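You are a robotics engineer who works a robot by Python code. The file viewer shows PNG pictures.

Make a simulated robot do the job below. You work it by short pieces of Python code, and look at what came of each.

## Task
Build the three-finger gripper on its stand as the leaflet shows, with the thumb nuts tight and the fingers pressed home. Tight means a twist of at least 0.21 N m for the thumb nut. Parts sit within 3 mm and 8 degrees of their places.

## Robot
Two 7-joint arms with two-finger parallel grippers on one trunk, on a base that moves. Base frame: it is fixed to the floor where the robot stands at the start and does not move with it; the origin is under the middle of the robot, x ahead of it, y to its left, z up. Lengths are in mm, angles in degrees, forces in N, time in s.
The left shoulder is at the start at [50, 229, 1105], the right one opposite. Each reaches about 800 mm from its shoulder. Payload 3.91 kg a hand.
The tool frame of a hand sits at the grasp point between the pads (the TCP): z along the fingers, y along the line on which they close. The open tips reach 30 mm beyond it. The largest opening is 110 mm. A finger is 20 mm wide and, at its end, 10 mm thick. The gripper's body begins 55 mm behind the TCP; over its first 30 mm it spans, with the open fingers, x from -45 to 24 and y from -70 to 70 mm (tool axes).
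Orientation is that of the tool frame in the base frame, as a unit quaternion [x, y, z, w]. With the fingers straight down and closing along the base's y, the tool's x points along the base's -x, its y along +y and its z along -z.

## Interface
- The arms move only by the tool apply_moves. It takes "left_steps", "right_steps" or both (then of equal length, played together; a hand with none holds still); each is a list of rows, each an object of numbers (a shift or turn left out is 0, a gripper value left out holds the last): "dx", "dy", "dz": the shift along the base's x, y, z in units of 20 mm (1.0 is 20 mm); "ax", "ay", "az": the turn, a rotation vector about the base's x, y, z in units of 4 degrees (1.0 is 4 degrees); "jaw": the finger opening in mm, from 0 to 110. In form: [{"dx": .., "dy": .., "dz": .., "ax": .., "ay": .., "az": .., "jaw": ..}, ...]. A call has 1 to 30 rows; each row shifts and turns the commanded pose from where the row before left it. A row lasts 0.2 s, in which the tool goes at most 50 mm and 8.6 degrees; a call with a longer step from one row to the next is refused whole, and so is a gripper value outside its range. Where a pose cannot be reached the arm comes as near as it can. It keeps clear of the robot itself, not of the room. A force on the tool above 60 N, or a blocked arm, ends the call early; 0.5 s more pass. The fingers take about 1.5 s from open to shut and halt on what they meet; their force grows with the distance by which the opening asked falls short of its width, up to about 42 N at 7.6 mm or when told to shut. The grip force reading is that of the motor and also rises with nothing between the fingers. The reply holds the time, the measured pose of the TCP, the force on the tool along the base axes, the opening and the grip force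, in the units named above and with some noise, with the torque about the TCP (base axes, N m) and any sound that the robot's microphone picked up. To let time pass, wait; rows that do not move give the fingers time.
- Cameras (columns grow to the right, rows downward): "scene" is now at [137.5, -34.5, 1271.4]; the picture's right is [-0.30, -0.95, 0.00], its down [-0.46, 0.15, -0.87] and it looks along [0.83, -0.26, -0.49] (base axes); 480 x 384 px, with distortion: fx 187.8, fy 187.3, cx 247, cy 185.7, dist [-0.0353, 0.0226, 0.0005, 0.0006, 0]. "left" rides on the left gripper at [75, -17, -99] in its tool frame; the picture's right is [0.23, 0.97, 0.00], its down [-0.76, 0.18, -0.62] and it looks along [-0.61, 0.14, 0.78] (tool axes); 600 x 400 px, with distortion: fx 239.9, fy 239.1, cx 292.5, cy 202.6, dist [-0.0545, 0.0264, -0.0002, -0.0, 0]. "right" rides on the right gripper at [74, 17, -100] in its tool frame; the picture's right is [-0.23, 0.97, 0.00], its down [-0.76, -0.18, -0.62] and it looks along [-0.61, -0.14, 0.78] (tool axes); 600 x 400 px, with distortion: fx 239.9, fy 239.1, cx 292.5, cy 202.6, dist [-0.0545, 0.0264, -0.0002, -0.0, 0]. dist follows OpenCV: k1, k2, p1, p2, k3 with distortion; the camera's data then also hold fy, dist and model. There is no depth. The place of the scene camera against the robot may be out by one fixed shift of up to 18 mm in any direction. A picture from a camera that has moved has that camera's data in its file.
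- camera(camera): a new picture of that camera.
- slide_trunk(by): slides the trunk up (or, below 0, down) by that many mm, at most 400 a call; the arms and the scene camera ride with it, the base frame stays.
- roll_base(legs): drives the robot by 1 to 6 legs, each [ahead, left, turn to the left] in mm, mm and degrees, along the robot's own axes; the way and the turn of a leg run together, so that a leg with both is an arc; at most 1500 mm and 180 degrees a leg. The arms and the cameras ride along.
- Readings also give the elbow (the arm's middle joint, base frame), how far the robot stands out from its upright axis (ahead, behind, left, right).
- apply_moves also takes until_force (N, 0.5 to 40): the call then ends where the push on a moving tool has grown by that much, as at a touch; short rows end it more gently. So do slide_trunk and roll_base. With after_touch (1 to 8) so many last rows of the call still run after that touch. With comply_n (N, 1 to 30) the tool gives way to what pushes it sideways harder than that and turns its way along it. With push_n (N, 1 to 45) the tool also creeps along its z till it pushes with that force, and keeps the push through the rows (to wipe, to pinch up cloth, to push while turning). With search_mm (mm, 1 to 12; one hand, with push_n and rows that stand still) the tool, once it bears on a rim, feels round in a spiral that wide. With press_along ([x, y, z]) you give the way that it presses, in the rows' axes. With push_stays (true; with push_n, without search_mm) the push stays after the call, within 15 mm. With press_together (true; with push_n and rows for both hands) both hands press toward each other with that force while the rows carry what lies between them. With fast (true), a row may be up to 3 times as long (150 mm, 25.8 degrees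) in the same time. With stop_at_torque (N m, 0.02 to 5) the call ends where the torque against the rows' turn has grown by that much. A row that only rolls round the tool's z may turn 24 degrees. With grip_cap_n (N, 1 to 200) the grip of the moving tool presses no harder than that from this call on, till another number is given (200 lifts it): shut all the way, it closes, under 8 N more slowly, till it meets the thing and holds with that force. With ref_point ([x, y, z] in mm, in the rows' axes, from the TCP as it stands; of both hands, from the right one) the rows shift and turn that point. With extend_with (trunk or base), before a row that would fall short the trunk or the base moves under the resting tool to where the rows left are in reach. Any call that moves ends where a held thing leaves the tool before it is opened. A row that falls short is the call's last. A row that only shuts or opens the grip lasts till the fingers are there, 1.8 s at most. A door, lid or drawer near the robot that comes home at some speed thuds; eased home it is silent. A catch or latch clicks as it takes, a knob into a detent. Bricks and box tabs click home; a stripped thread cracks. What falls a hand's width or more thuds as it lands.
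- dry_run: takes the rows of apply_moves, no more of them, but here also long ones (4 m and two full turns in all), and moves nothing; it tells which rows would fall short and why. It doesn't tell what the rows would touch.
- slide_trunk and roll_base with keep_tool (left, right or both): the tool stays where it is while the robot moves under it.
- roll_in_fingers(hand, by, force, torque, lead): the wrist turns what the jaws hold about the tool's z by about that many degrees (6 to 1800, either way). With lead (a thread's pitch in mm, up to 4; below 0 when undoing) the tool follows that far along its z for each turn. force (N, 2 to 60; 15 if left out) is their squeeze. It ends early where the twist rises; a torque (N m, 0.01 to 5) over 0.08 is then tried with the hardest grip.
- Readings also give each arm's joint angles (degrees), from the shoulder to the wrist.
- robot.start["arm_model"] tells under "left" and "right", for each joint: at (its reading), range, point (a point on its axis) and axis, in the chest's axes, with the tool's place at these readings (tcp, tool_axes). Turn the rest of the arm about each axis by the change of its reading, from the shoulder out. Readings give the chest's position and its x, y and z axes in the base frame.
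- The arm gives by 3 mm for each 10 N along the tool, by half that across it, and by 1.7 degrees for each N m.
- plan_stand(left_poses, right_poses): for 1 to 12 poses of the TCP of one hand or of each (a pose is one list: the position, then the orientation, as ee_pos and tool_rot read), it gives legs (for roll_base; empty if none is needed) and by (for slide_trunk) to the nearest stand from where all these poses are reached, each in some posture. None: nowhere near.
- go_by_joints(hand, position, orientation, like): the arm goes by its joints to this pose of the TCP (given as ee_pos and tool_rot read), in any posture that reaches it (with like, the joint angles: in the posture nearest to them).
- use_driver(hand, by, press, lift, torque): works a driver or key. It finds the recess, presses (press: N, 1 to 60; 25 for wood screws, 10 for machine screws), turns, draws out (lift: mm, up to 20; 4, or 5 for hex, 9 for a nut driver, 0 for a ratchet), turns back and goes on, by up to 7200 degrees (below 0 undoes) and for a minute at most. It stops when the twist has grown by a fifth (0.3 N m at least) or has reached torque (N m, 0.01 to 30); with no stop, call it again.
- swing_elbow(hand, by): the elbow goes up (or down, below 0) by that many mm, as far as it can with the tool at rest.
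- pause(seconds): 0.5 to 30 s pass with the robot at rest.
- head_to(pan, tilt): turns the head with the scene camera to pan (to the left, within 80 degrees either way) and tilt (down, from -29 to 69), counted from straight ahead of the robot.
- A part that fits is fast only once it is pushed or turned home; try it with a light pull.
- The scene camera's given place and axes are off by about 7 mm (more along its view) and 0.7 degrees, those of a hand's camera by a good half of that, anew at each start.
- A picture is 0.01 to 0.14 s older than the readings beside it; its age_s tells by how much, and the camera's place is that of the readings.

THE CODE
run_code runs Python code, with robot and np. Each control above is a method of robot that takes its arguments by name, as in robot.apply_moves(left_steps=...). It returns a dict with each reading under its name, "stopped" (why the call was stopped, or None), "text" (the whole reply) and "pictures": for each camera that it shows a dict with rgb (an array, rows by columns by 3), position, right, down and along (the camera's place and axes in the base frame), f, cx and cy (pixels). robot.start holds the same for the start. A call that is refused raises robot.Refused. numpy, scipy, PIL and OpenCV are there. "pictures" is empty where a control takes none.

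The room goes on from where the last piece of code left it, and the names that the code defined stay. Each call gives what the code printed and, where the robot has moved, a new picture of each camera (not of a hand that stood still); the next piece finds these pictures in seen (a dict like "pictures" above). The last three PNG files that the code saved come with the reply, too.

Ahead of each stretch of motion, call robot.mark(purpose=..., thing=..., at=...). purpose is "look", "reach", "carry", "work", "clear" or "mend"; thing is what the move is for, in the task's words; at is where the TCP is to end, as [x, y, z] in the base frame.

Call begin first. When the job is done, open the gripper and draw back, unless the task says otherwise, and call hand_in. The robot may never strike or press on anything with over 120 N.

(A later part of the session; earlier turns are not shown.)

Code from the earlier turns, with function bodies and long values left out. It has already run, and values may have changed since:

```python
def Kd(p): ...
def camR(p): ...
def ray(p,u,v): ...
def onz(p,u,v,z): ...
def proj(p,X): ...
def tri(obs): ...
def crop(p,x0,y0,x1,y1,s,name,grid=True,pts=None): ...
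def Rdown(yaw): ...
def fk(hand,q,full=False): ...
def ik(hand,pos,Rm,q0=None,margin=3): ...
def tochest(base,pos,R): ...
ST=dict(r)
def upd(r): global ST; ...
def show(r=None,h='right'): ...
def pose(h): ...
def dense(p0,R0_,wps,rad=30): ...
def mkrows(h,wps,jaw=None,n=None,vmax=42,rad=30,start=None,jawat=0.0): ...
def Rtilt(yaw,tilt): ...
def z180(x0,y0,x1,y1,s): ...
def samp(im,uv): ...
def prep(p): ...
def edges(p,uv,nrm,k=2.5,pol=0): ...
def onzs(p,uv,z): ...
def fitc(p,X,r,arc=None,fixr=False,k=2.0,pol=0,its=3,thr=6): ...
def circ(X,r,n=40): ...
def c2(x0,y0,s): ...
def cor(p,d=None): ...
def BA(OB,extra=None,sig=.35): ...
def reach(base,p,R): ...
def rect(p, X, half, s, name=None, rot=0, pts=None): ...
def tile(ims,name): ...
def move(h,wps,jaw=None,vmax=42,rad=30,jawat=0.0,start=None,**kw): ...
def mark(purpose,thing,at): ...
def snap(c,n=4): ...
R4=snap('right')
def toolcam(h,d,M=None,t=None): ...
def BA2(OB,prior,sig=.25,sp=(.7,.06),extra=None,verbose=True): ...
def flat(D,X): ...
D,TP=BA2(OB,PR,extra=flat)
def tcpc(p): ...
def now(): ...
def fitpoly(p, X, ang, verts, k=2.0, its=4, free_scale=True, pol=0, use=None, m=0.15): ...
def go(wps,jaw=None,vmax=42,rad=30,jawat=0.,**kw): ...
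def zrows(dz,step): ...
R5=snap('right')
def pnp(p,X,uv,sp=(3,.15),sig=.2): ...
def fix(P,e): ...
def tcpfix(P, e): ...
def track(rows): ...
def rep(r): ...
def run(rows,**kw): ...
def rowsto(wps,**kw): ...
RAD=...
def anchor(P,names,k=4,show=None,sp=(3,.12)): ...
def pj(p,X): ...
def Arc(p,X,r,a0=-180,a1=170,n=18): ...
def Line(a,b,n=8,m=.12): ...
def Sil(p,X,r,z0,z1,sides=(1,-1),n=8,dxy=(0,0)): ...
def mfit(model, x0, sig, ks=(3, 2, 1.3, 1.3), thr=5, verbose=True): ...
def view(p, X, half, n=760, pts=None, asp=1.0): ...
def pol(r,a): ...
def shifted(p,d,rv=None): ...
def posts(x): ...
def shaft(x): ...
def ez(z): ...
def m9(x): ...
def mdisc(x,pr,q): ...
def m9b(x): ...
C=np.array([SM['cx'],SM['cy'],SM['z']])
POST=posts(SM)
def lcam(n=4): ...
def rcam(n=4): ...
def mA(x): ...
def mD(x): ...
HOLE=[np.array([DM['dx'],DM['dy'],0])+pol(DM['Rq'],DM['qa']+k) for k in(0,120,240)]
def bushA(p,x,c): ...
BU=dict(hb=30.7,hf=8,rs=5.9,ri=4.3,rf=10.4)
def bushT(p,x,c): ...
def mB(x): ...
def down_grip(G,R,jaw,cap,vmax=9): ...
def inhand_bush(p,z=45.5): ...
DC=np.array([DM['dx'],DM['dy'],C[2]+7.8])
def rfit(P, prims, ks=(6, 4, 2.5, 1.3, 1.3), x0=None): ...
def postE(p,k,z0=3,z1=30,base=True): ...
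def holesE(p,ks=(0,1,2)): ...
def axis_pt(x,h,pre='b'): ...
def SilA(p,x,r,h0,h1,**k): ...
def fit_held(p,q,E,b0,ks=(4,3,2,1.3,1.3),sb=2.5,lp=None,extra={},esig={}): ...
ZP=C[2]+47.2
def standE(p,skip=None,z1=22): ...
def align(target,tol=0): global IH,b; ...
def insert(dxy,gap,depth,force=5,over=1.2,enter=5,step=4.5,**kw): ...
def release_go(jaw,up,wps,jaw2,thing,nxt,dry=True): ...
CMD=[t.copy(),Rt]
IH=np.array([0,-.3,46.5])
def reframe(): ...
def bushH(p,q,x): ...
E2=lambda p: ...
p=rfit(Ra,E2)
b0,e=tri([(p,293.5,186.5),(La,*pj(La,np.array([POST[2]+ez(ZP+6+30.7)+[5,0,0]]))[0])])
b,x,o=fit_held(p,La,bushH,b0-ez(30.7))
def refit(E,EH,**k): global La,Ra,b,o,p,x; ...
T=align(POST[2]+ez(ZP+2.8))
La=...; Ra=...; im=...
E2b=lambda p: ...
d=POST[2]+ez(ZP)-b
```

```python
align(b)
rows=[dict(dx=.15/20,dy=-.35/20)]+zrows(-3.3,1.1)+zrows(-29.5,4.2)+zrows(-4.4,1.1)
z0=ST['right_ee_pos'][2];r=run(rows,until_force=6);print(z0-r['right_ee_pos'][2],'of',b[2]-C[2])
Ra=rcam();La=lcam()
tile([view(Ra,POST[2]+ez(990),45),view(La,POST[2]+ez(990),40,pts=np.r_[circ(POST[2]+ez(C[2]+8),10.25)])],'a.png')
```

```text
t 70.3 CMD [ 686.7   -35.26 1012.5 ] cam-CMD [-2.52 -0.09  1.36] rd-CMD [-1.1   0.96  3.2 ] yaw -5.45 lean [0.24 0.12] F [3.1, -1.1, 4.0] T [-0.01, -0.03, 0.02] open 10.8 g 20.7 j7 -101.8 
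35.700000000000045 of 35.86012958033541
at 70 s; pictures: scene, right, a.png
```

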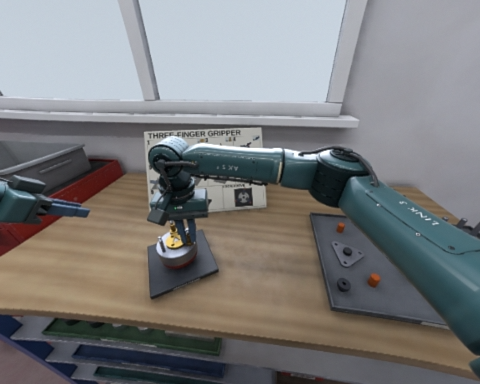

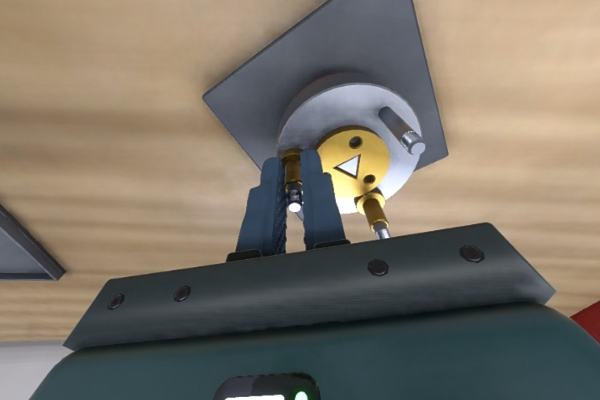

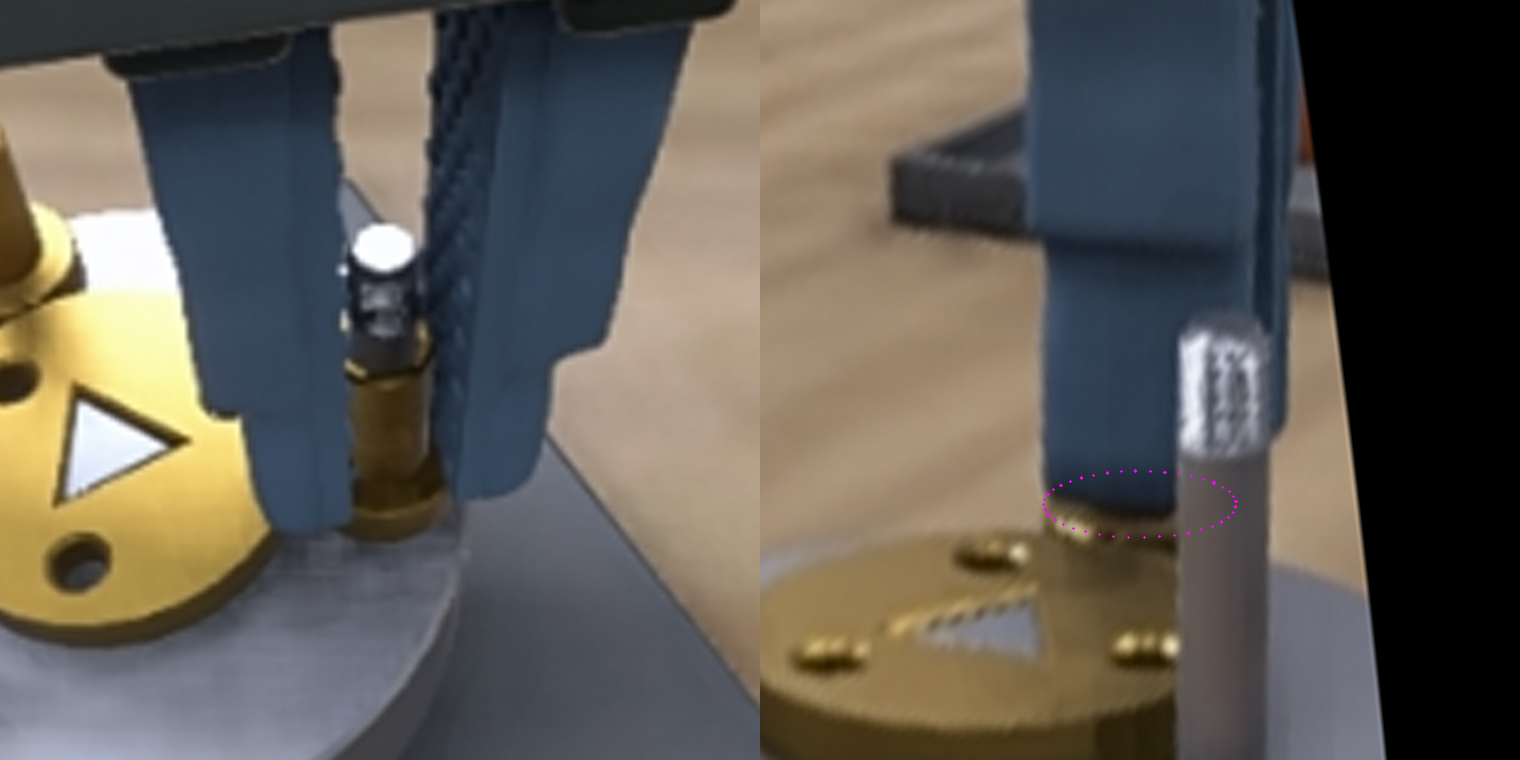

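```python
CMD[0][2]+=.3
G=TP['bushB']*[1,1,0]+[1,2,0]
pics=release_go(20,52,[(CMD[0]+[-40,-110,52],None),(G+[0,25,1030],Rdown(-65)),(G+ez(990),None),(G+ez(974),None)],28,'bush','bush')
Rb=rcam()
tile([view(pics[0],C+ez(15),55,600),view(pics[1],C+ez(15),55,600),view(Rb,G+ez(925),45,600)],'a.png');print(ST['right_joint angles'])
```

```text
t 72.2 CMD [ 686.7   -35.26 1064.8 ] cam-CMD [0.38 1.4  1.77] rd-CMD [-0.9   2.56  2.7 ] yaw -5.40 lean [0.12 0.19] F [-0.2, 0.1, 0.1] T [-0.01, -0.04, 0.0] open 19.8 g 0.1 j7 -102.7 
t 77.2 CMD [ 416.34 -788.68  974.  ] cam-CMD [-1.44  1.56 -2.54] rd-CMD [-1.64  2.28 -1.5 ] yaw -65.02 lean [-0.2  -0.09] F [0.4, -0.2, 0.1] T [0.01, 0.03, 0.0] open 28.1 g 0.0 j7 -148.6 
[87.3, 113.0, -88.5, 76.8, -89.0, 89.3, -148.6]
at 77 s; pictures: scene, right, a.png
```

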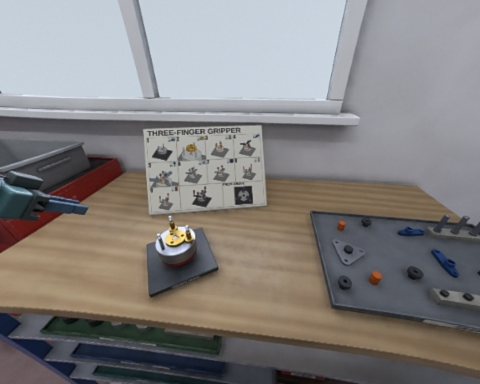

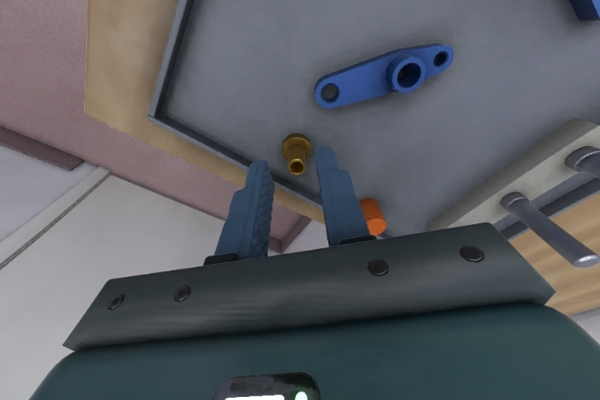

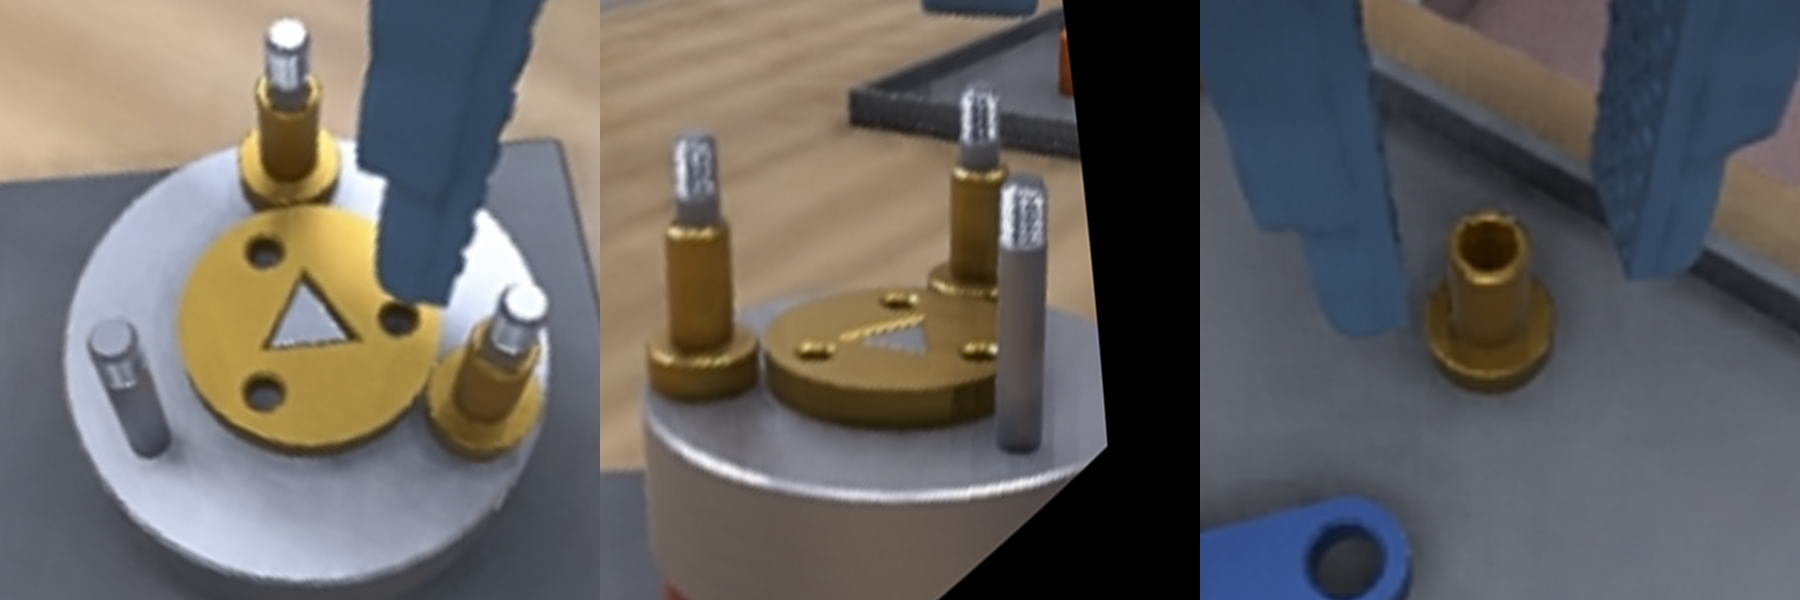

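```python
print({k:ST[k] for k in('robot x, y, heading','chest position','chest axes','left_ee_pos','trunk travel left (down, up)')})
p,t,Rt=anchor(Rb,['levC_short','levC_boss','levC_long'],k=6)
x,o=mfit(mB,dict(BU,bx=G[0],by=G[1]),dict(bx=3,by=3,hb=.3,hf=.1,rs=.05,ri=.1,rf=.1),ks=(5,3,2,1.3,1.3))
im0=view(p,G+ez(920),25,600,pts=o[0][1])
assert np.hypot(x['bx']-G[0],x['by']-G[1])<5
CMD=[t.copy(),Rt];G=np.array([x['bx'],x['by'],949.])
ok=down_grip(G,Rdown(-65),22,20);assert ok and 9<ST['right_opening']<13
reframe()
IH=np.array([0,-.3,46.5]);R_=Rdown(5);T=POST[1]+ez(ZP+6)-R_.apply(IH);mark('carry','bush',T-ez(53))
go([(CMD[0]+[0,0,60],None),(CMD[0]+[15,70,110],None),(np.array([560,-450,1080.]),Rdown(-30)),(T+[-15,-70,20],R_),(T+ez(16),R_),(T,None)],rad=35)
Ra=rcam();La=lcam()
E1=lambda p:holesE(p,(1,2))+[Arc(p,C,47,-40,100,24)]+postE(p,1,3,20)+[Sil(p,POST[2],5.85,C[2]+14,C[2]+28)]
p=rfit(Ra,E1)
b,x,o=fit_held(p,La,bushH,p['t']+p['Rt'].apply(IH),ks=(6,4,3,2,1.3,1.3),lp=lambda q:postE(q,1))
print(b-POST[1]-ez(ZP))
tile([im0,view(p,POST[1]+ez(1005),55,600,pts=np.r_[p['pts'],o[0][1]]),view(o[1][0],POST[1]+ez(1015),40,600,pts=o[1][1])],'a.png')
```

```text
{'robot x, y, heading': [211.4, -78.5, 2.6], 'chest position': [206.6, -78.7, 1159.9], 'chest axes': [[0.9991, 0.0423, 0.0001], [-0.0423, 0.9991, 0.0], [-0.0001, 0.0, 1.0]], 'left_ee_pos': [752.3, 218.7, 1077.2], 'trunk travel left (down, up)': [-388.0, 115.0]}
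anchor ['levC_short', 'levC_boss', 'levC_long'] res [ 0.08 -0.11 -0.39 -0.1   0.14  1.18] tcp-CMD [-2.69 -0.09 -2.7 ] drot [-0.08  0.19  0.19]
fit n 42/42 med 0.19 p80 0.43 bx=415.74(0.08) by=-791.19(0.13) hb=30.48(0.30) hf=8.00(0.10) rs=5.90(0.05) ri=4.25(0.07) rf=10.39(0.09)
t 78.8 CMD [ 415.74 -791.19  949.  ] cam-CMD [3.43 0.66 0.73] rd-CMD [2.66 1.29 1.1 ] yaw -65.39 lean [0.29 0.19] F [-0.3, -0.9, -0.7] T [-0.02, -0.02, 0.0] open 22.2 g 0.1 j7 -148.9 
t 80.0 CMD [ 415.74 -791.19  949.  ] cam-CMD [3.17 0.69 0.78] rd-CMD [2.36 1.29 1.1 ] yaw -65.30 lean [0.19 0.13] F [-0.28, -0.12, -0.14] T [-0.02, 0.0, -0.02] open 11.1 g 18.3 j7 -149.0 
t 85.4 CMD [ 675.66   25.16 1067.88] cam-CMD [-1.2   1.89  2.67] rd-CMD [-1.16  4.14  2.32] yaw 4.80 lean [-0.23  0.23] F [0.0, 0.6, -0.5] T [0.03, -0.01, -0.01] open 11.1 g 18.2 j7 -112.1 
fit n 81/87 med 0.11 p80 0.30 rx=-0.81(0.40) ry=2.27(0.40) rz=1.15(0.44) ra=0.03(0.11) rb=-0.03(0.11) rc=-0.02(0.10)
fit n 51/59 med 0.14 p80 0.36 bx=675.45(0.09) by=26.89(0.19) bz=1018.38(0.19) ux=1.85(0.29) uy=-0.24(0.37) lx=-0.01(0.05) lz=0.05(0.10)
in tool [-0.6  -0.79 50.68] tcp-CMD [-0.76  2.29  1.18]
[-0.24  2.02  3.  ]
at 85 s; pictures: scene, right, a.png
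```

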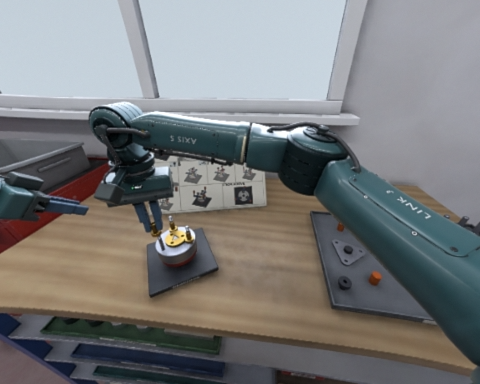

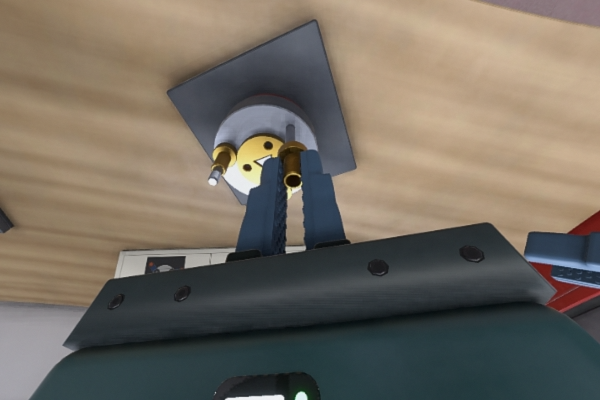

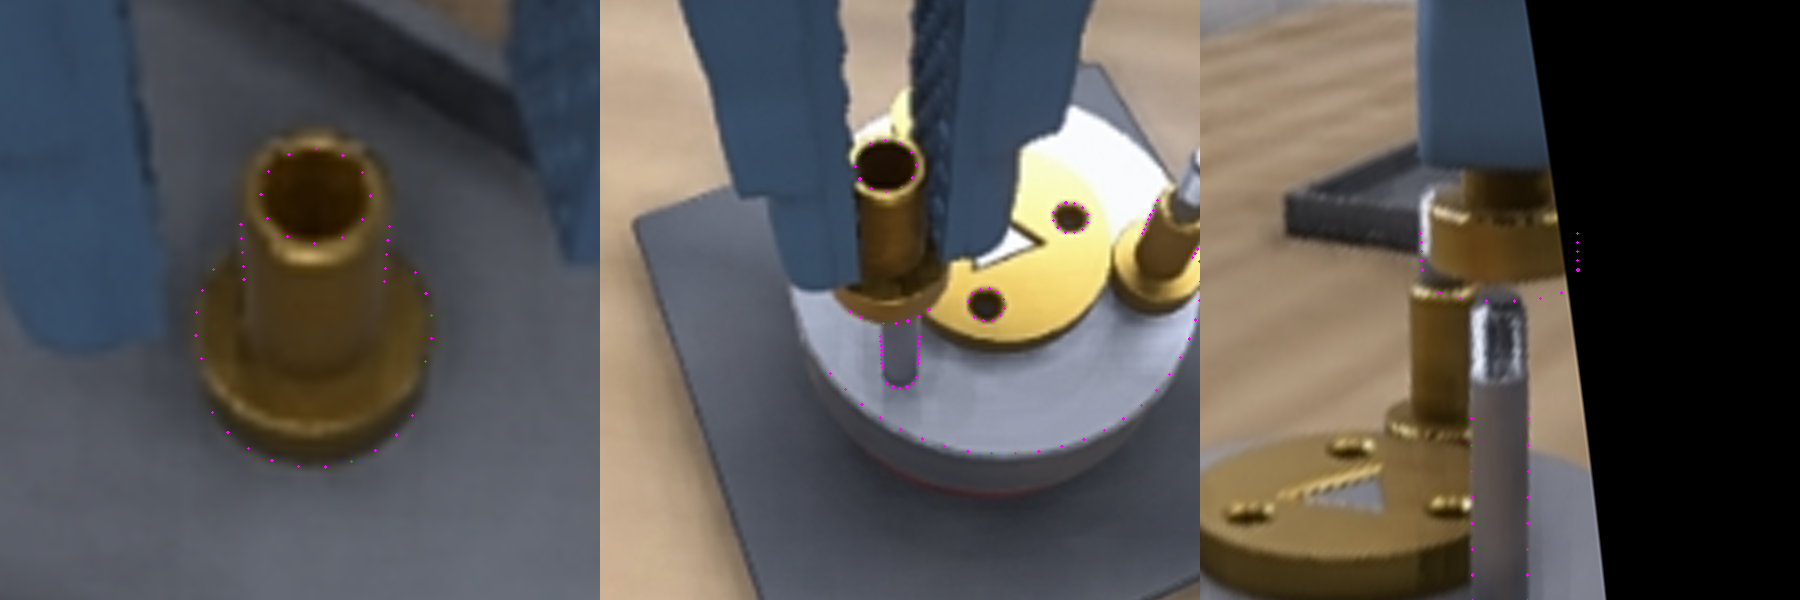

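```python
def bushH1(p,q,x):
    s=Sil(q,axis_pt(x,3),10.25,0,1);sd=(1,) if pj(q,s[0][:1])[0,0]>pj(q,s[0][-1:])[0,0] else (-1,)
    return [Arc(p,axis_pt(x,30.7),4.3,n=12,a1=150),Arc(p,axis_pt(x,0.3),10.25,-45,45,8)],[SilA(q,x,10.25,1.5,5.5,n=5,sides=sd),SilA(q,x,5.85,12,14,n=3,sides=sd),Arc(q,axis_pt(x,0.2),10.25,-40,40,6)]
b,x,o=fit_held(p,La,bushH1,POST[1]+[-1.5,2.3,ZP+6.5],ks=(2,1.5,1.3,1.3),lp=lambda q:postE(q,1))
print(b-POST[1]-ez(ZP))
tile([view(p,POST[1]+ez(1020),30,pts=o[0][1]),view(o[1][0],POST[1]+ez(1020),25,pts=o[1][1])],'a.png')
```

```text
fit n 55/57 med 0.11 p80 0.29 bx=674.37(0.08) by=27.05(0.16) bz=1020.81(0.18) ux=0.90(0.29) uy=-0.13(0.29) lx=-0.02(0.05) lz=0.06(0.10)
in tool [ 0.46 -0.53 48.25] tcp-CMD [-0.76  2.29  1.18]
[-1.31  2.19  5.43]
at 85 s; pictures: a.png
```

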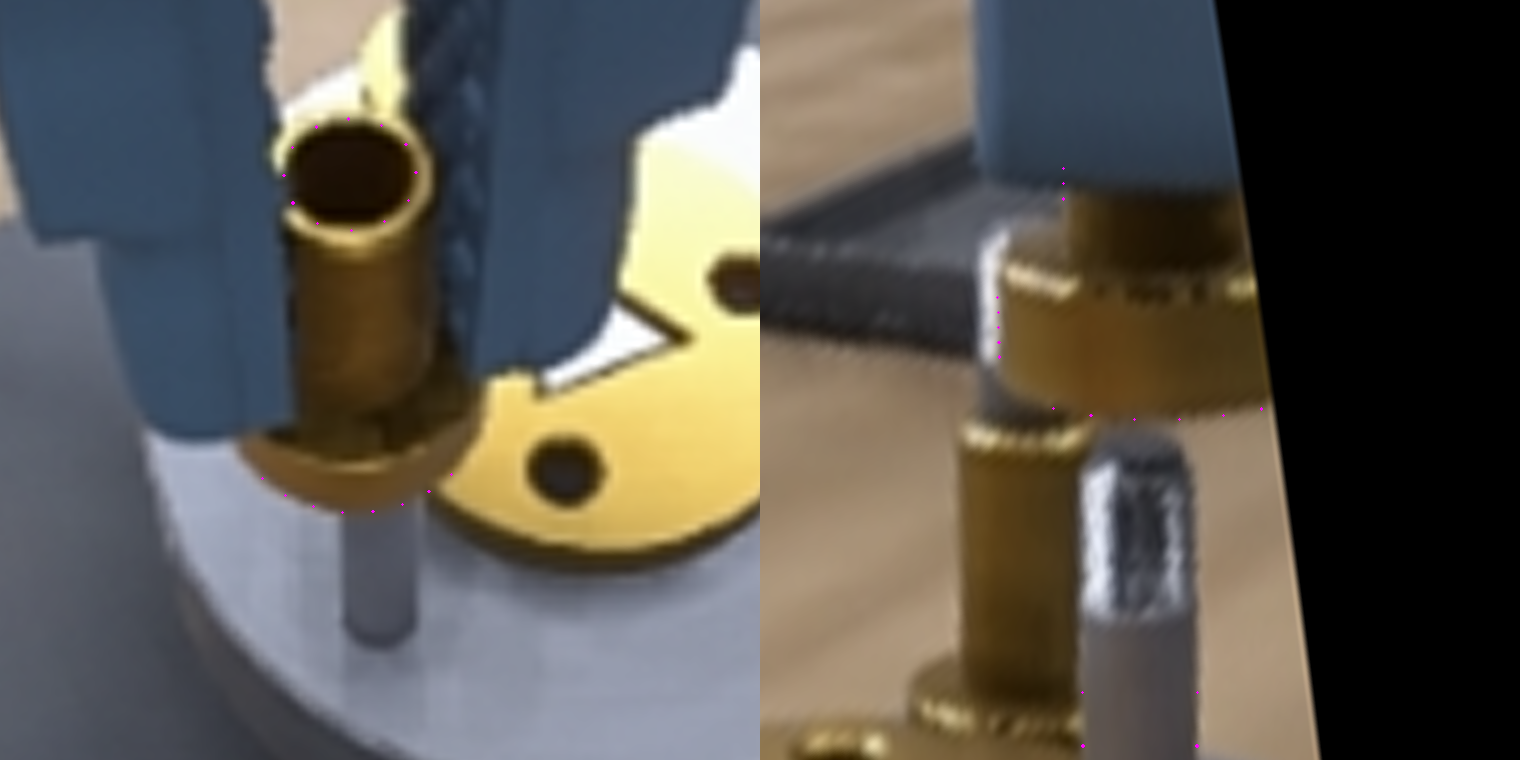

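```python
T=align(POST[1]+ez(ZP+3)+[.15,0,0]);go([(T,None)],vmax=4)
Ra=rcam();La=lcam();p=rfit(Ra,E1);b,x,o=fit_held(p,La,bushH1,p['t']+p['Rt'].apply(IH),ks=(1.5,1.3,1.3),lp=lambda q:postE(q,1))
d=POST[1]+ez(ZP)-b;print(-d)
im=[view(p,POST[1]+ez(1015),35,500,pts=np.r_[p['pts'],o[0][1]]),view(o[1][0],POST[1]+ez(1020),25,500,pts=o[1][1])]
if np.hypot(*d[:2])<1.6 and 1.5<-d[2]<5:
    align(b);r=insert(d[:2],-d[2],47.2,force=7,enter=13);Ra=rcam();La=lcam()
    im+=[view(La,POST[1]+ez(990),35,500,pts=circ(POST[1]+ez(C[2]),10.25))]
tile(im,'a.png')
```

```text
t 86.0 CMD [ 676.36   25.27 1066.63] cam-CMD [1.21 0.61 3.16] rd-CMD [1.44 0.63 2.37] yaw 4.83 lean [-0.11  0.34] F [-0.6, 0.7, 0.0] T [0.0, 0.0, 0.01] open 11.1 g 18.9 j7 -112.4 
fit n 82/87 med 0.11 p80 0.31 rx=1.76(0.44) ry=-0.41(0.44) rz=1.10(0.46) ra=0.02(0.10) rb=-0.03(0.12) rc=-0.30(0.17)
fit n 52/57 med 0.18 p80 0.41 bx=677.71(0.11) by=24.27(0.19) bz=1019.70(0.22) ux=0.60(0.29) uy=-0.33(0.37) lx=-0.01(0.07) lz=-0.07(0.11)
in tool [ 0.42 -0.43 48.07] tcp-CMD [ 1.77 -0.75  1.14]
[ 2.03 -0.59  4.32]
at 86 s; pictures: scene, a.png
```

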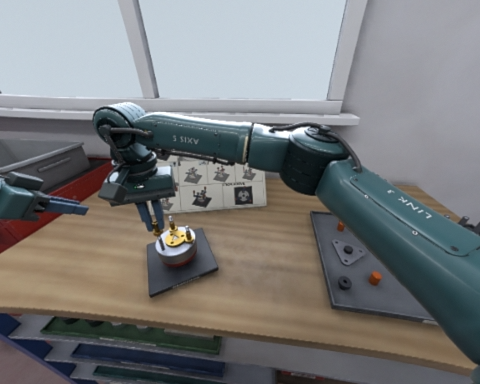

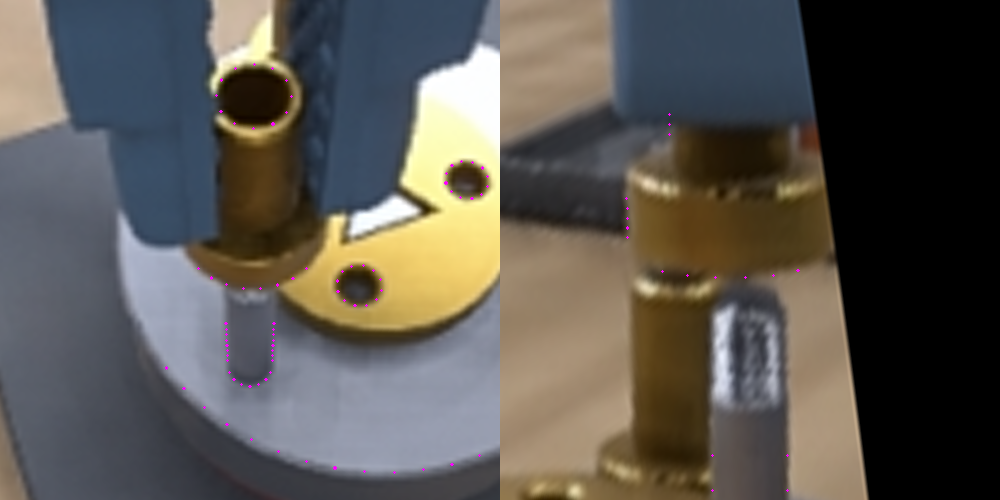

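```python
j0=np.array(ST['right_joint angles'])
run(zrows(-2.6,1.3),until_force=3);print(np.array(ST['right_joint angles'])-j0)
Ra=rcam();La=lcam();p=rfit(Ra,E1);b,x,o=fit_held(p,La,bushH1,p['t']+p['Rt'].apply(IH),ks=(1.5,1.3,1.3),lp=lambda q:postE(q,1))
d=POST[1]+ez(ZP)-b;print(-d)
tile([view(p,POST[1]+ez(1015),35,500,pts=np.r_[p['pts'],o[0][1]]),view(o[1][0],POST[1]+ez(1020),25,500,pts=o[1][1])],'a.png')
```

```text
t 86.8 CMD [ 676.36   25.27 1064.03] cam-CMD [1.38 0.84 2.32] rd-CMD [ 1.34 -0.27  2.07] yaw 4.86 lean [-0.08  0.27] F [0.1, 0.3, -0.8] T [0.02, -0.04, 0.0] open 11.1 g 18.6 j7 -112.5 
[-0.3  0.  -0.2  0.1 -0.2 -0.3 -0.1]
fit n 78/87 med 0.15 p80 0.29 rx=1.86(0.50) ry=-0.70(0.72) rz=0.44(0.53) ra=0.07(0.20) rb=-0.05(0.14) rc=-0.14(0.18)
fit n 55/57 med 0.13 p80 0.33 bx=677.71(0.09) by=24.20(0.16) bz=1016.57(0.16) ux=0.66(0.28) uy=-0.21(0.32) lx=-0.03(0.05) lz=0.02(0.09)
in tool [ 0.61 -0.48 47.95] tcp-CMD [ 1.92 -0.76  0.49]
[ 2.02 -0.67  1.19]
at 87 s; pictures: scene, right, a.png
```

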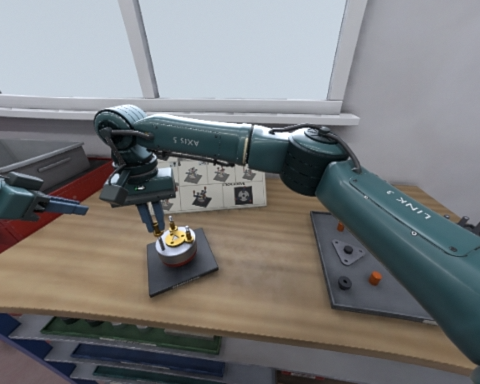

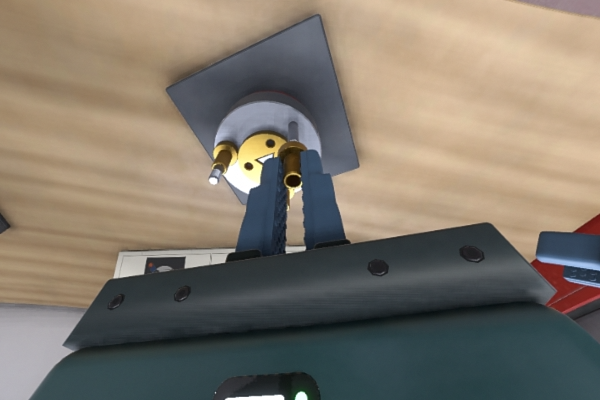

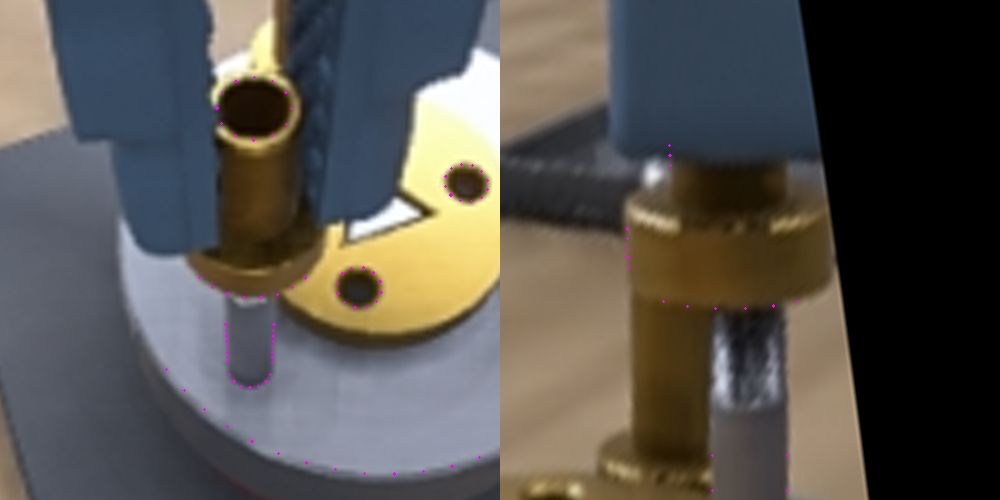

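```python
align(b);j0=np.array(ST['right_joint angles'])
run([dict(dx=d[0]/40,dy=d[1]/40)]*2,until_force=3);print(np.array(ST['right_joint angles'])-j0)
Ra=rcam();La=lcam();p=rfit(Ra,E1);b,x,o=fit_held(p,La,bushH1,p['t']+p['Rt'].apply(IH),ks=(1.5,1.3,1.3),lp=lambda q:postE(q,1))
d=POST[1]+ez(ZP)-b;print(-d)
tile([view(p,POST[1]+ez(1015),35,500,pts=np.r_[p['pts'],o[0][1]]),view(o[1][0],POST[1]+ez(1020),25,500,pts=o[1][1])],'a.png')
```

```text
t 87.6 CMD [ 676.26   25.17 1064.52] cam-CMD [0.23 0.17 1.1 ] rd-CMD [-1.26  0.73  2.18] yaw 4.89 lean [-0.16  0.33] F [-0.1, 0.0, -0.5] T [0.03, 0.0, 0.0] open 11.1 g 19.0 j7 -112.1 
[0.  0.1 0.1 0.5 0.1 0.  0.4]
fit n 80/87 med 0.15 p80 0.29 rx=0.47(0.47) ry=-0.27(0.51) rz=0.27(0.49) ra=0.05(0.13) rb=-0.04(0.12) rc=-0.13(0.18)
fit n 56/57 med 0.11 p80 0.30 bx=676.18(0.09) by=24.48(0.16) bz=1016.75(0.14) ux=0.92(0.27) uy=-0.15(0.30) lx=-0.01(0.05) lz=0.02(0.09)
in tool [ 0.58 -0.52 48.09] tcp-CMD [ 0.52 -0.36  0.31]
[ 0.5  -0.38  1.37]
at 88 s; pictures: scene, a.png
```

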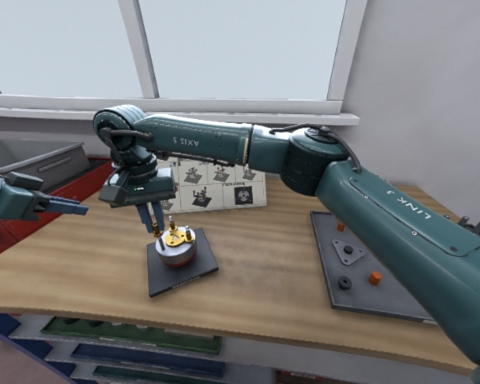

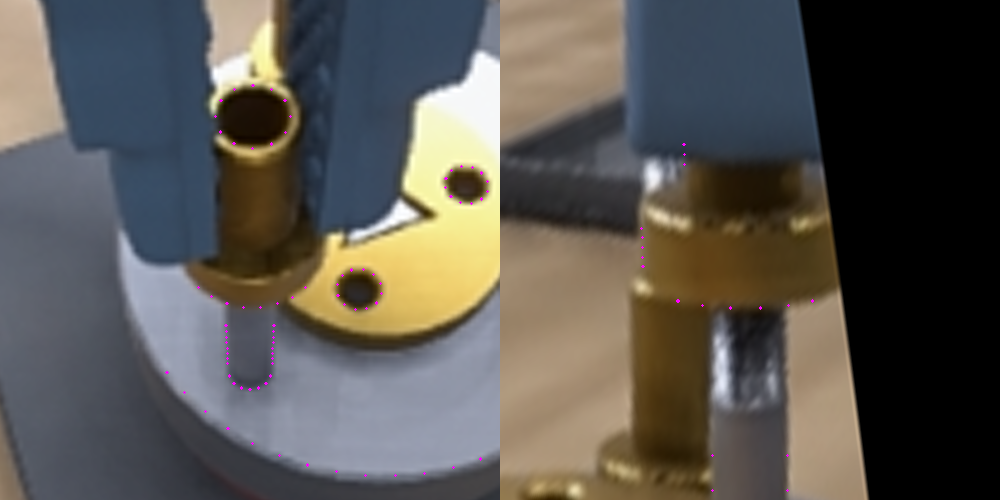

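```python
align(b);r=insert(d[:2]*.8,-d[2],47.2,force=7,enter=13);Ra=rcam();La=lcam()
tile([view(Ra,POST[1]+ez(990),45,600),view(La,POST[1]+ez(990),35,600,pts=circ(POST[1]+ez(C[2]),10.25))],'a.png')
```

```text
t 92.7 CMD [ 676.38   25.12 1015.07] cam-CMD [-1.41  0.36  3.46] rd-CMD [-0.88  1.18  3.93] yaw 4.66 lean [0.36 0.29] F [2.7, -0.8, -1.3] T [0.01, -0.04, 0.0] open 11.0 g 18.6 j7 -110.6 ["stopped in row 23 (right hand): the force on the tool changed by as much as was asked; the commanded pose now lies on the row's line, as far along as the tool got"]
went down (reading) 47.7 of 48.6
at 93 s; pictures: scene, right, a.png
```

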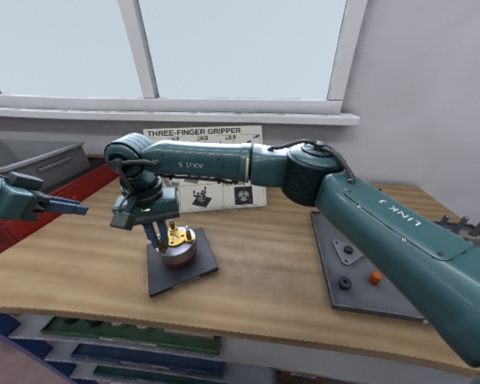

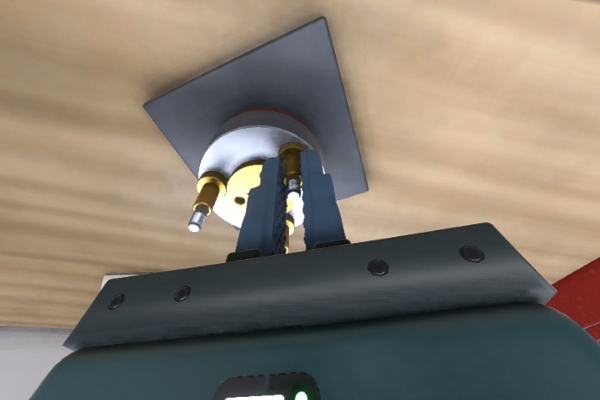

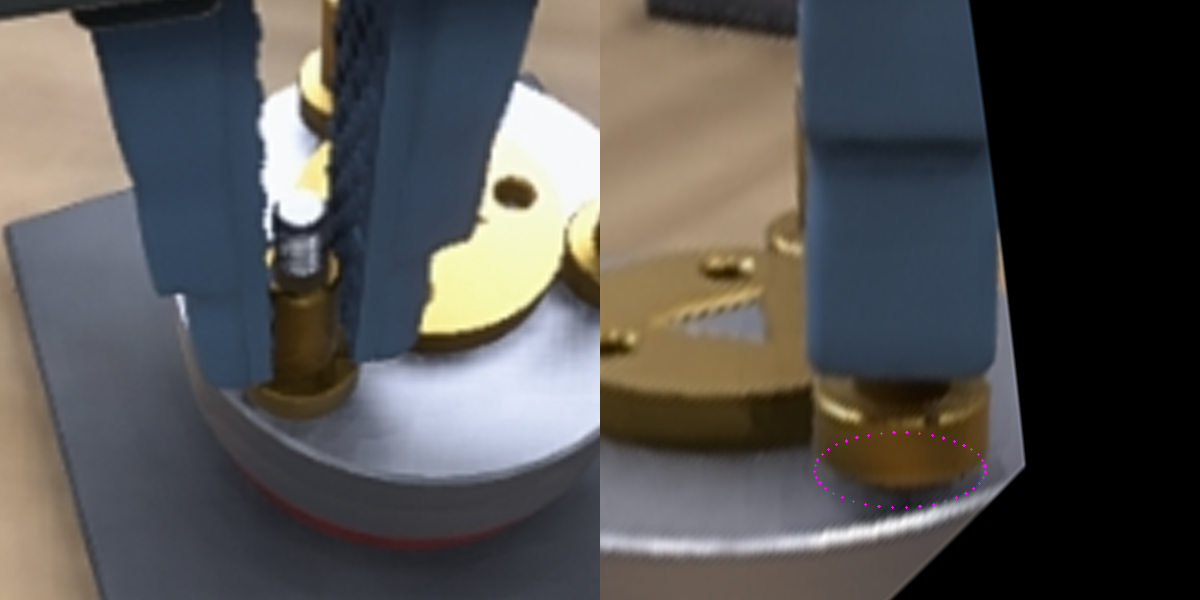

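```python
def rowsto(wps,still=0,**kw): return mkrows('right',wps,start=(CMD[0].copy(),CMD[1]),**kw)+[dict(dz=0.)]*still
def go(wps,jaw=None,vmax=42,rad=30,jawat=0.,still=0,**kw):
    return run(rowsto(wps,jaw=jaw,vmax=vmax,rad=rad,jawat=jawat,still=still),**kw)
def release_go(jaw,up,wps,jaw2,thing,nxt,still=2):
    mark('clear',thing,CMD[0]+ez(up))
    run([dict(jaw=jaw)]+rowsto([(CMD[0]+ez(up),None)],vmax=30))
    pics=(rcam(),lcam());reframe()
    mark('reach',nxt,wps[-1][0]);rows=rowsto(wps,jaw=jaw2,rad=40,still=still)
    d=robot.dry_run(right_steps=rows)['text']
    if 'every row' not in d: print(d);return pics
    run(rows);return pics
CMD[0][2]=now()[0][2]-.5
G=TP['levB_boss']*[1,1,0]
pics=release_go(20,52,[(CMD[0]+[-25,-130,52],None),(G+ez(1025),Rdown(-25.6)),(G+ez(966),None)],32,'bush','lever')
Rb=rcam()
tile([view(pics[0],C+ez(15),55,600),view(pics[1],C+ez(15),55,600,pts=circ(POST[1]+ez(C[2]),10.25)),view(Rb,G+ez(915),50,600)],'a.png')
```

```text
t 94.2 CMD [ 676.38   25.12 1070.03] cam-CMD [-2.28  1.77  0.24] rd-CMD [-2.28  1.78  0.97] yaw 4.79 lean [0.25 0.37] F [-0.1, 0.1, 1.2] T [0.0, 0.02, -0.03] open 20.0 g 0.1 j7 -111.3 
t 99.2 CMD [ 514.88 -659.83  966.  ] cam-CMD [-1.07  0.98  1.53] rd-CMD [-1.98  4.23  2.6 ] yaw -25.88 lean [0.14 0.13] F [0.13, 0.04, -0.05] T [0.02, 0.03, 0.0] open 31.7 g 0.0 j7 -159.0
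at 99 s; pictures: scene, right, a.png
```

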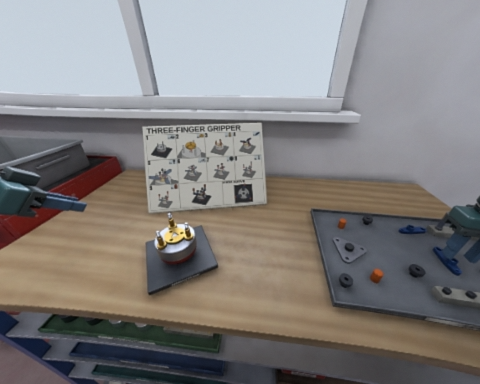

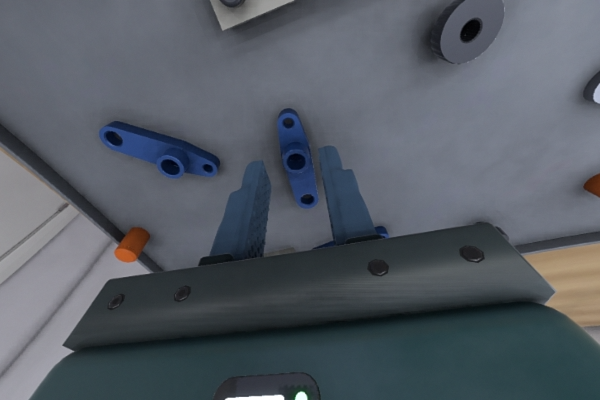

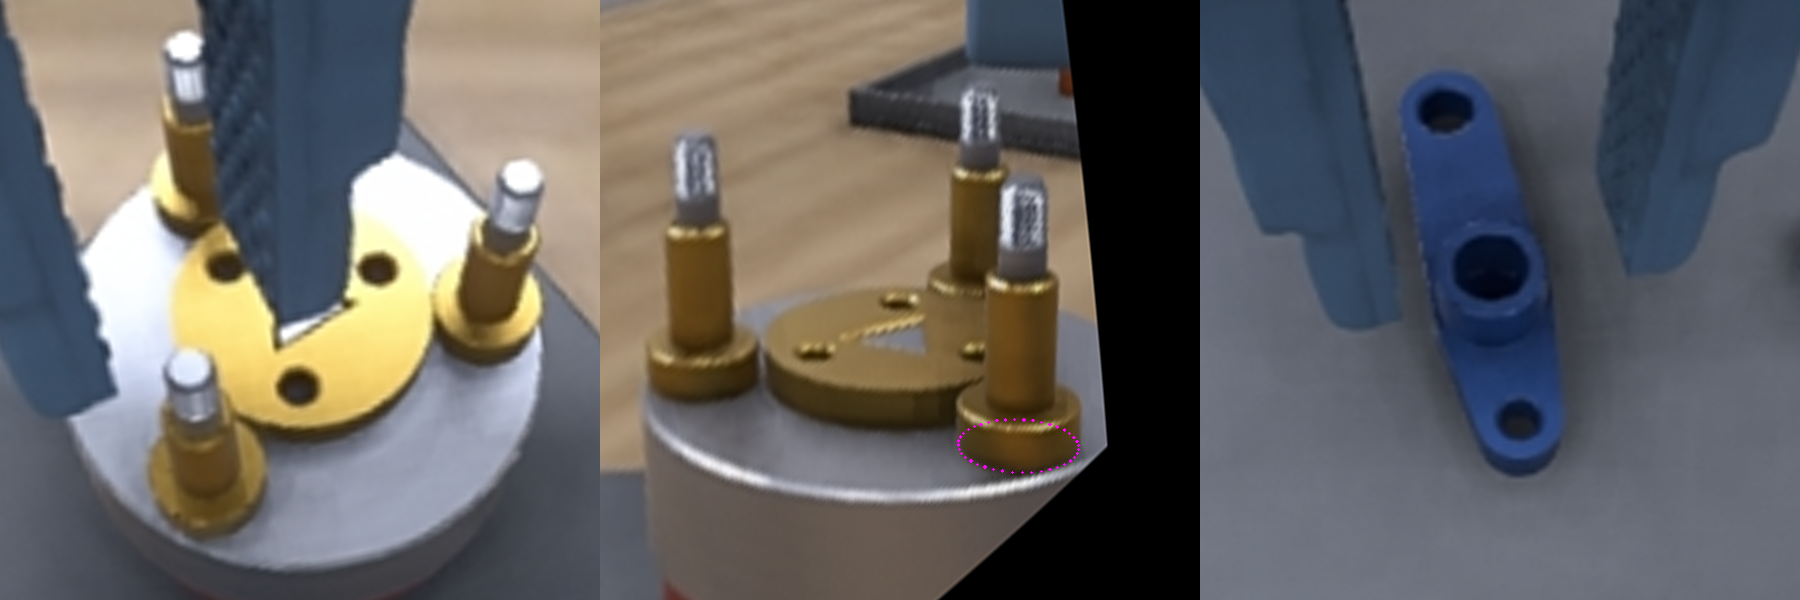

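```python
RAD['nutC']=(3.6,1)
p,t,Rt=anchor(Rb,['levC_short','levC_boss','levC_long','levB_long','levB_short','levB_boss'],k=6)
p4=fix(R4,np.array([-0.14,-0.85,-0.83,-0.01,-0.05,-0.15]));p5=fix(R5,np.array([0.26,-2.63,-0.01,0.01,-0.17,-0.16]))
def levpts(x):
    c=np.array([x['bx'],x['by'],x['bz']]);u=pol(1,x['an']);u[2]=np.radians(x.get('pt',0));return c,c-x['Ls']*u,c+x['Ll']*u
def ArcD(X,r,a0,a1,n):
    a=np.radians(np.linspace(a0,a1,n));return X+r*np.c_[np.cos(a),np.sin(a),0*a],np.c_[-np.sin(a),np.cos(a),0*a]
def levTop(p,x,far=True):
    c,s,l=levpts(x);h1=ez(x['h1']);an=x['an']
    E=[Arc(p,c+ez(x['h2']),x['rb'],n=16,a1=157),Arc(p,s+h1,x['r1'],n=12,a1=150)]
    if far:E+=[Arc(p,l+h1,x['r2'],n=12,a1=150),ArcD(l+h1,x['e2'],an-50,an+50,7)]
    return E
def mL(x):
    o=[(p,levTop(p,x)+[ArcD(levpts(x)[1],x['e1'],x['an']+140,x['an']+220,7),Arc(p,levpts(x)[0]+ez(x['h2']),x['ro'],120,240,8)])]
    for k,q in(('a',p4),('b',p5)):
        q=shifted(q,[x[k+'x'],x[k+'y'],x[k+'z']]);c,s,l=levpts(x)
        o.append((q,levTop(q,x)+[Arc(q,c+ez(x['h2']),x['ro'],120,240,8),Arc(q,l,x['e2'],0,60,5)]))
    return o
LV=dict(bx=G[0],by=G[1],bz=903,an=-25.6,Ls=21.9,Ll=42,h1=8.2,h2=19.5,rb=6.2,r1=3.35,r2=5.2,e1=7.5,e2=8.3,ro=8.6,ax=0,ay=0,az=0,bx_=0)
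def mL(x):
    o=[(p,levTop(p,x)+[ArcD(levpts(x)[1],x['e1'],x['an']+140,x['an']+220,7),Arc(p,levpts(x)[0]+ez(x['h2']),x['ro'],120,240,8)])]
    q=shifted(p4,[x['ax'],x['ay'],x['az']]);c,s,l=levpts(x)
    o.append((q,levTop(q,x)+[Arc(q,c+ez(x['h2']),x['ro'],120,240,8)]));return o
LV,o=mfit(mL,LV,dict(bx=2,by=2,an=2,Ls=1,Ll=1,h1=.3,h2=1,rb=.2,r1=.2,r2=.2,e1=1,e2=1,ro=.3,ax=1,ay=1,az=1),ks=(2,1.5,1.3,1.3))
tile([view(q,G+ez(912)+pol(10,-25),45,pts=X) for q,X in o],'a.png')
```

```text
anchor ['levC_short', 'levC_boss', 'levC_long', 'levB_long', 'levB_short', 'levB_boss'] res [-0.34 -0.26  1.12 -0.4  -0.14  0.45  0.23  0.19  0.18  1.05 -0.55 -0.35] tcp-CMD [-3.2   1.13  2.43] drot [ 0.08 -0.1  -0.21]
fit n 117/117 med 0.12 p80 0.31 bx=514.74(0.15) by=-659.22(0.11) an=-25.90(0.11) Ls=22.07(0.11) Ll=42.08(0.16) h1=8.15(0.30) h2=20.93(0.30) rb=6.21(0.04) r1=3.47(0.07) r2=5.29(0.07) e1=7.09(0.16) e2=9.42(0.16) ro=8.84(0.11) ax=-0.38(0.24) ay=0.17(0.36) az=0.38(0.44)
at 99 s; pictures: a.png
```

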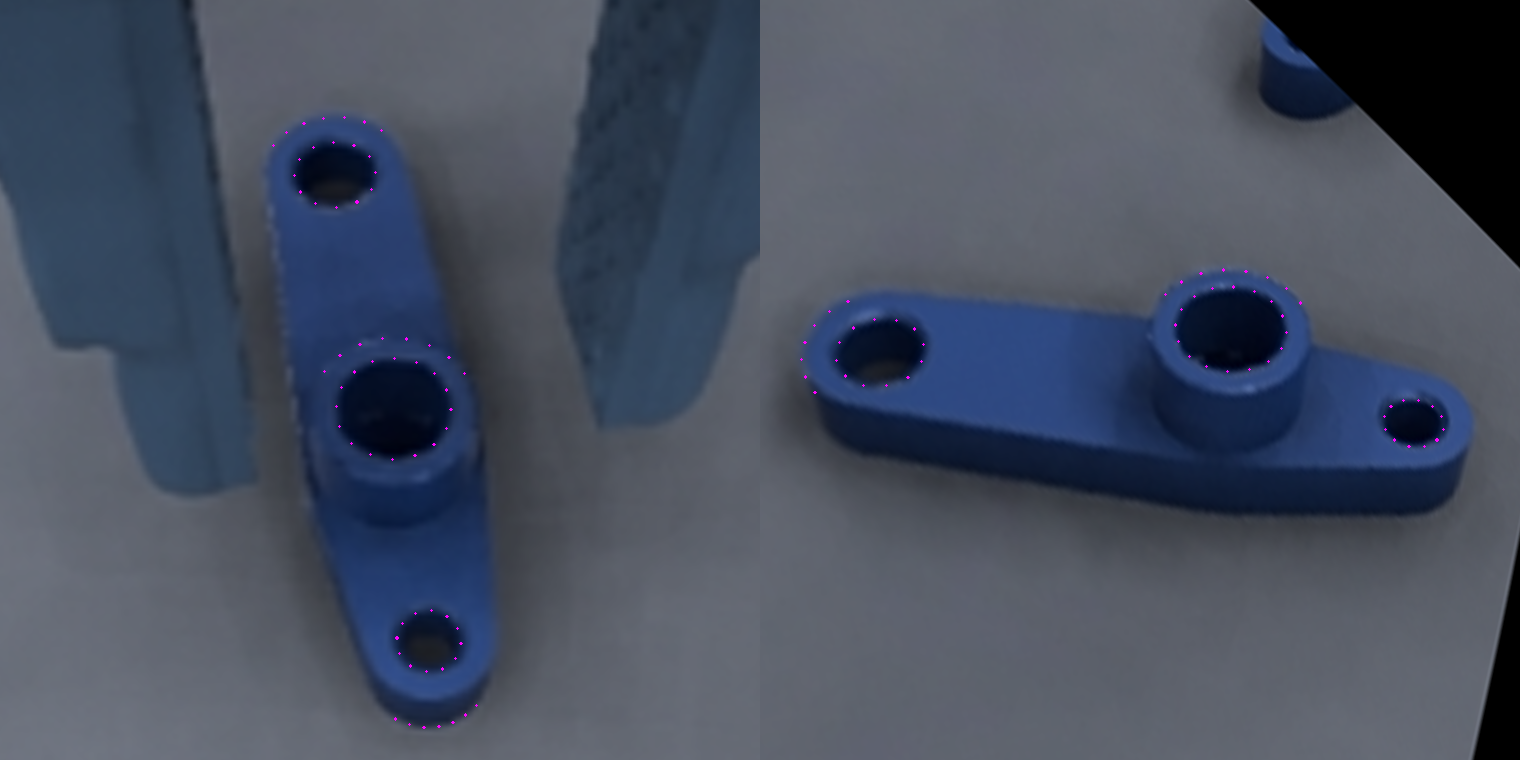

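```python
for n in('levA_boss','levB_boss','levC_boss'):TP[n][2]=923.9
TP['levB_boss'][:2]=LV['bx'],LV['by']
CMD=[t.copy(),Rt];G=np.array([LV['bx'],LV['by'],945.5])
ok=down_grip(G,Rdown(LV['an']),28,25);assert ok and 15<ST['right_opening']<19
reframe()
ANG=[np.degrees(np.arctan2(*(a-b_)[1::-1])) for a,b_ in zip(POST,HOLE)];print(ANG)
IH=np.array([0,-.3,43.]);R_=Rdown(ANG[0]);T=POST[0]+ez(ZP+7)-R_.apply(IH);mark('carry','lever',T-ez(46))
go([(CMD[0]+[0,0,95],None),(np.array([640,-350,1080.]),Rdown(-12)),(T+[-15,-70,20],R_),(T+ez(16),R_),(T,None)],rad=35,still=2)
Ra=rcam();La=lcam()
tile([view(Ra,POST[0]+ez(1010),60),view(La,POST[0]+ez(1010),60)],'a.png')
```

```text
t 100.7 CMD [ 514.74 -659.22  945.5 ] cam-CMD [ 2.74 -0.99 -0.87] rd-CMD [ 3.36  0.12 -0.3 ] yaw -25.90 lean [0.08 0.18] F [0.3, 0.0, 0.4] T [-0.02, 0.02, 0.0] open 28.0 g 0.1 j7 -159.0 
t 101.3 CMD [ 514.74 -659.22  945.5 ] cam-CMD [ 2.73 -1.   -0.87] rd-CMD [ 3.36  0.02 -0.4 ] yaw -25.90 lean [0.07 0.17] F [-0.22, 0.1, 0.41] T [0.0, -0.02, 0.01] open 20.0 g 24.2 j7 -159.0 
Traceback (most recent call last):
  File "code63", line 5, in <module>
    ok=down_grip(G,Rdown(LV['an']),28,25);assert ok and 15<ST['right_opening']<19
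                                                 ^^^^^^^^^^^^^^^^^^^^^^^^^^^^^^^^
AssertionError
at 101 s; pictures: scene, right
```

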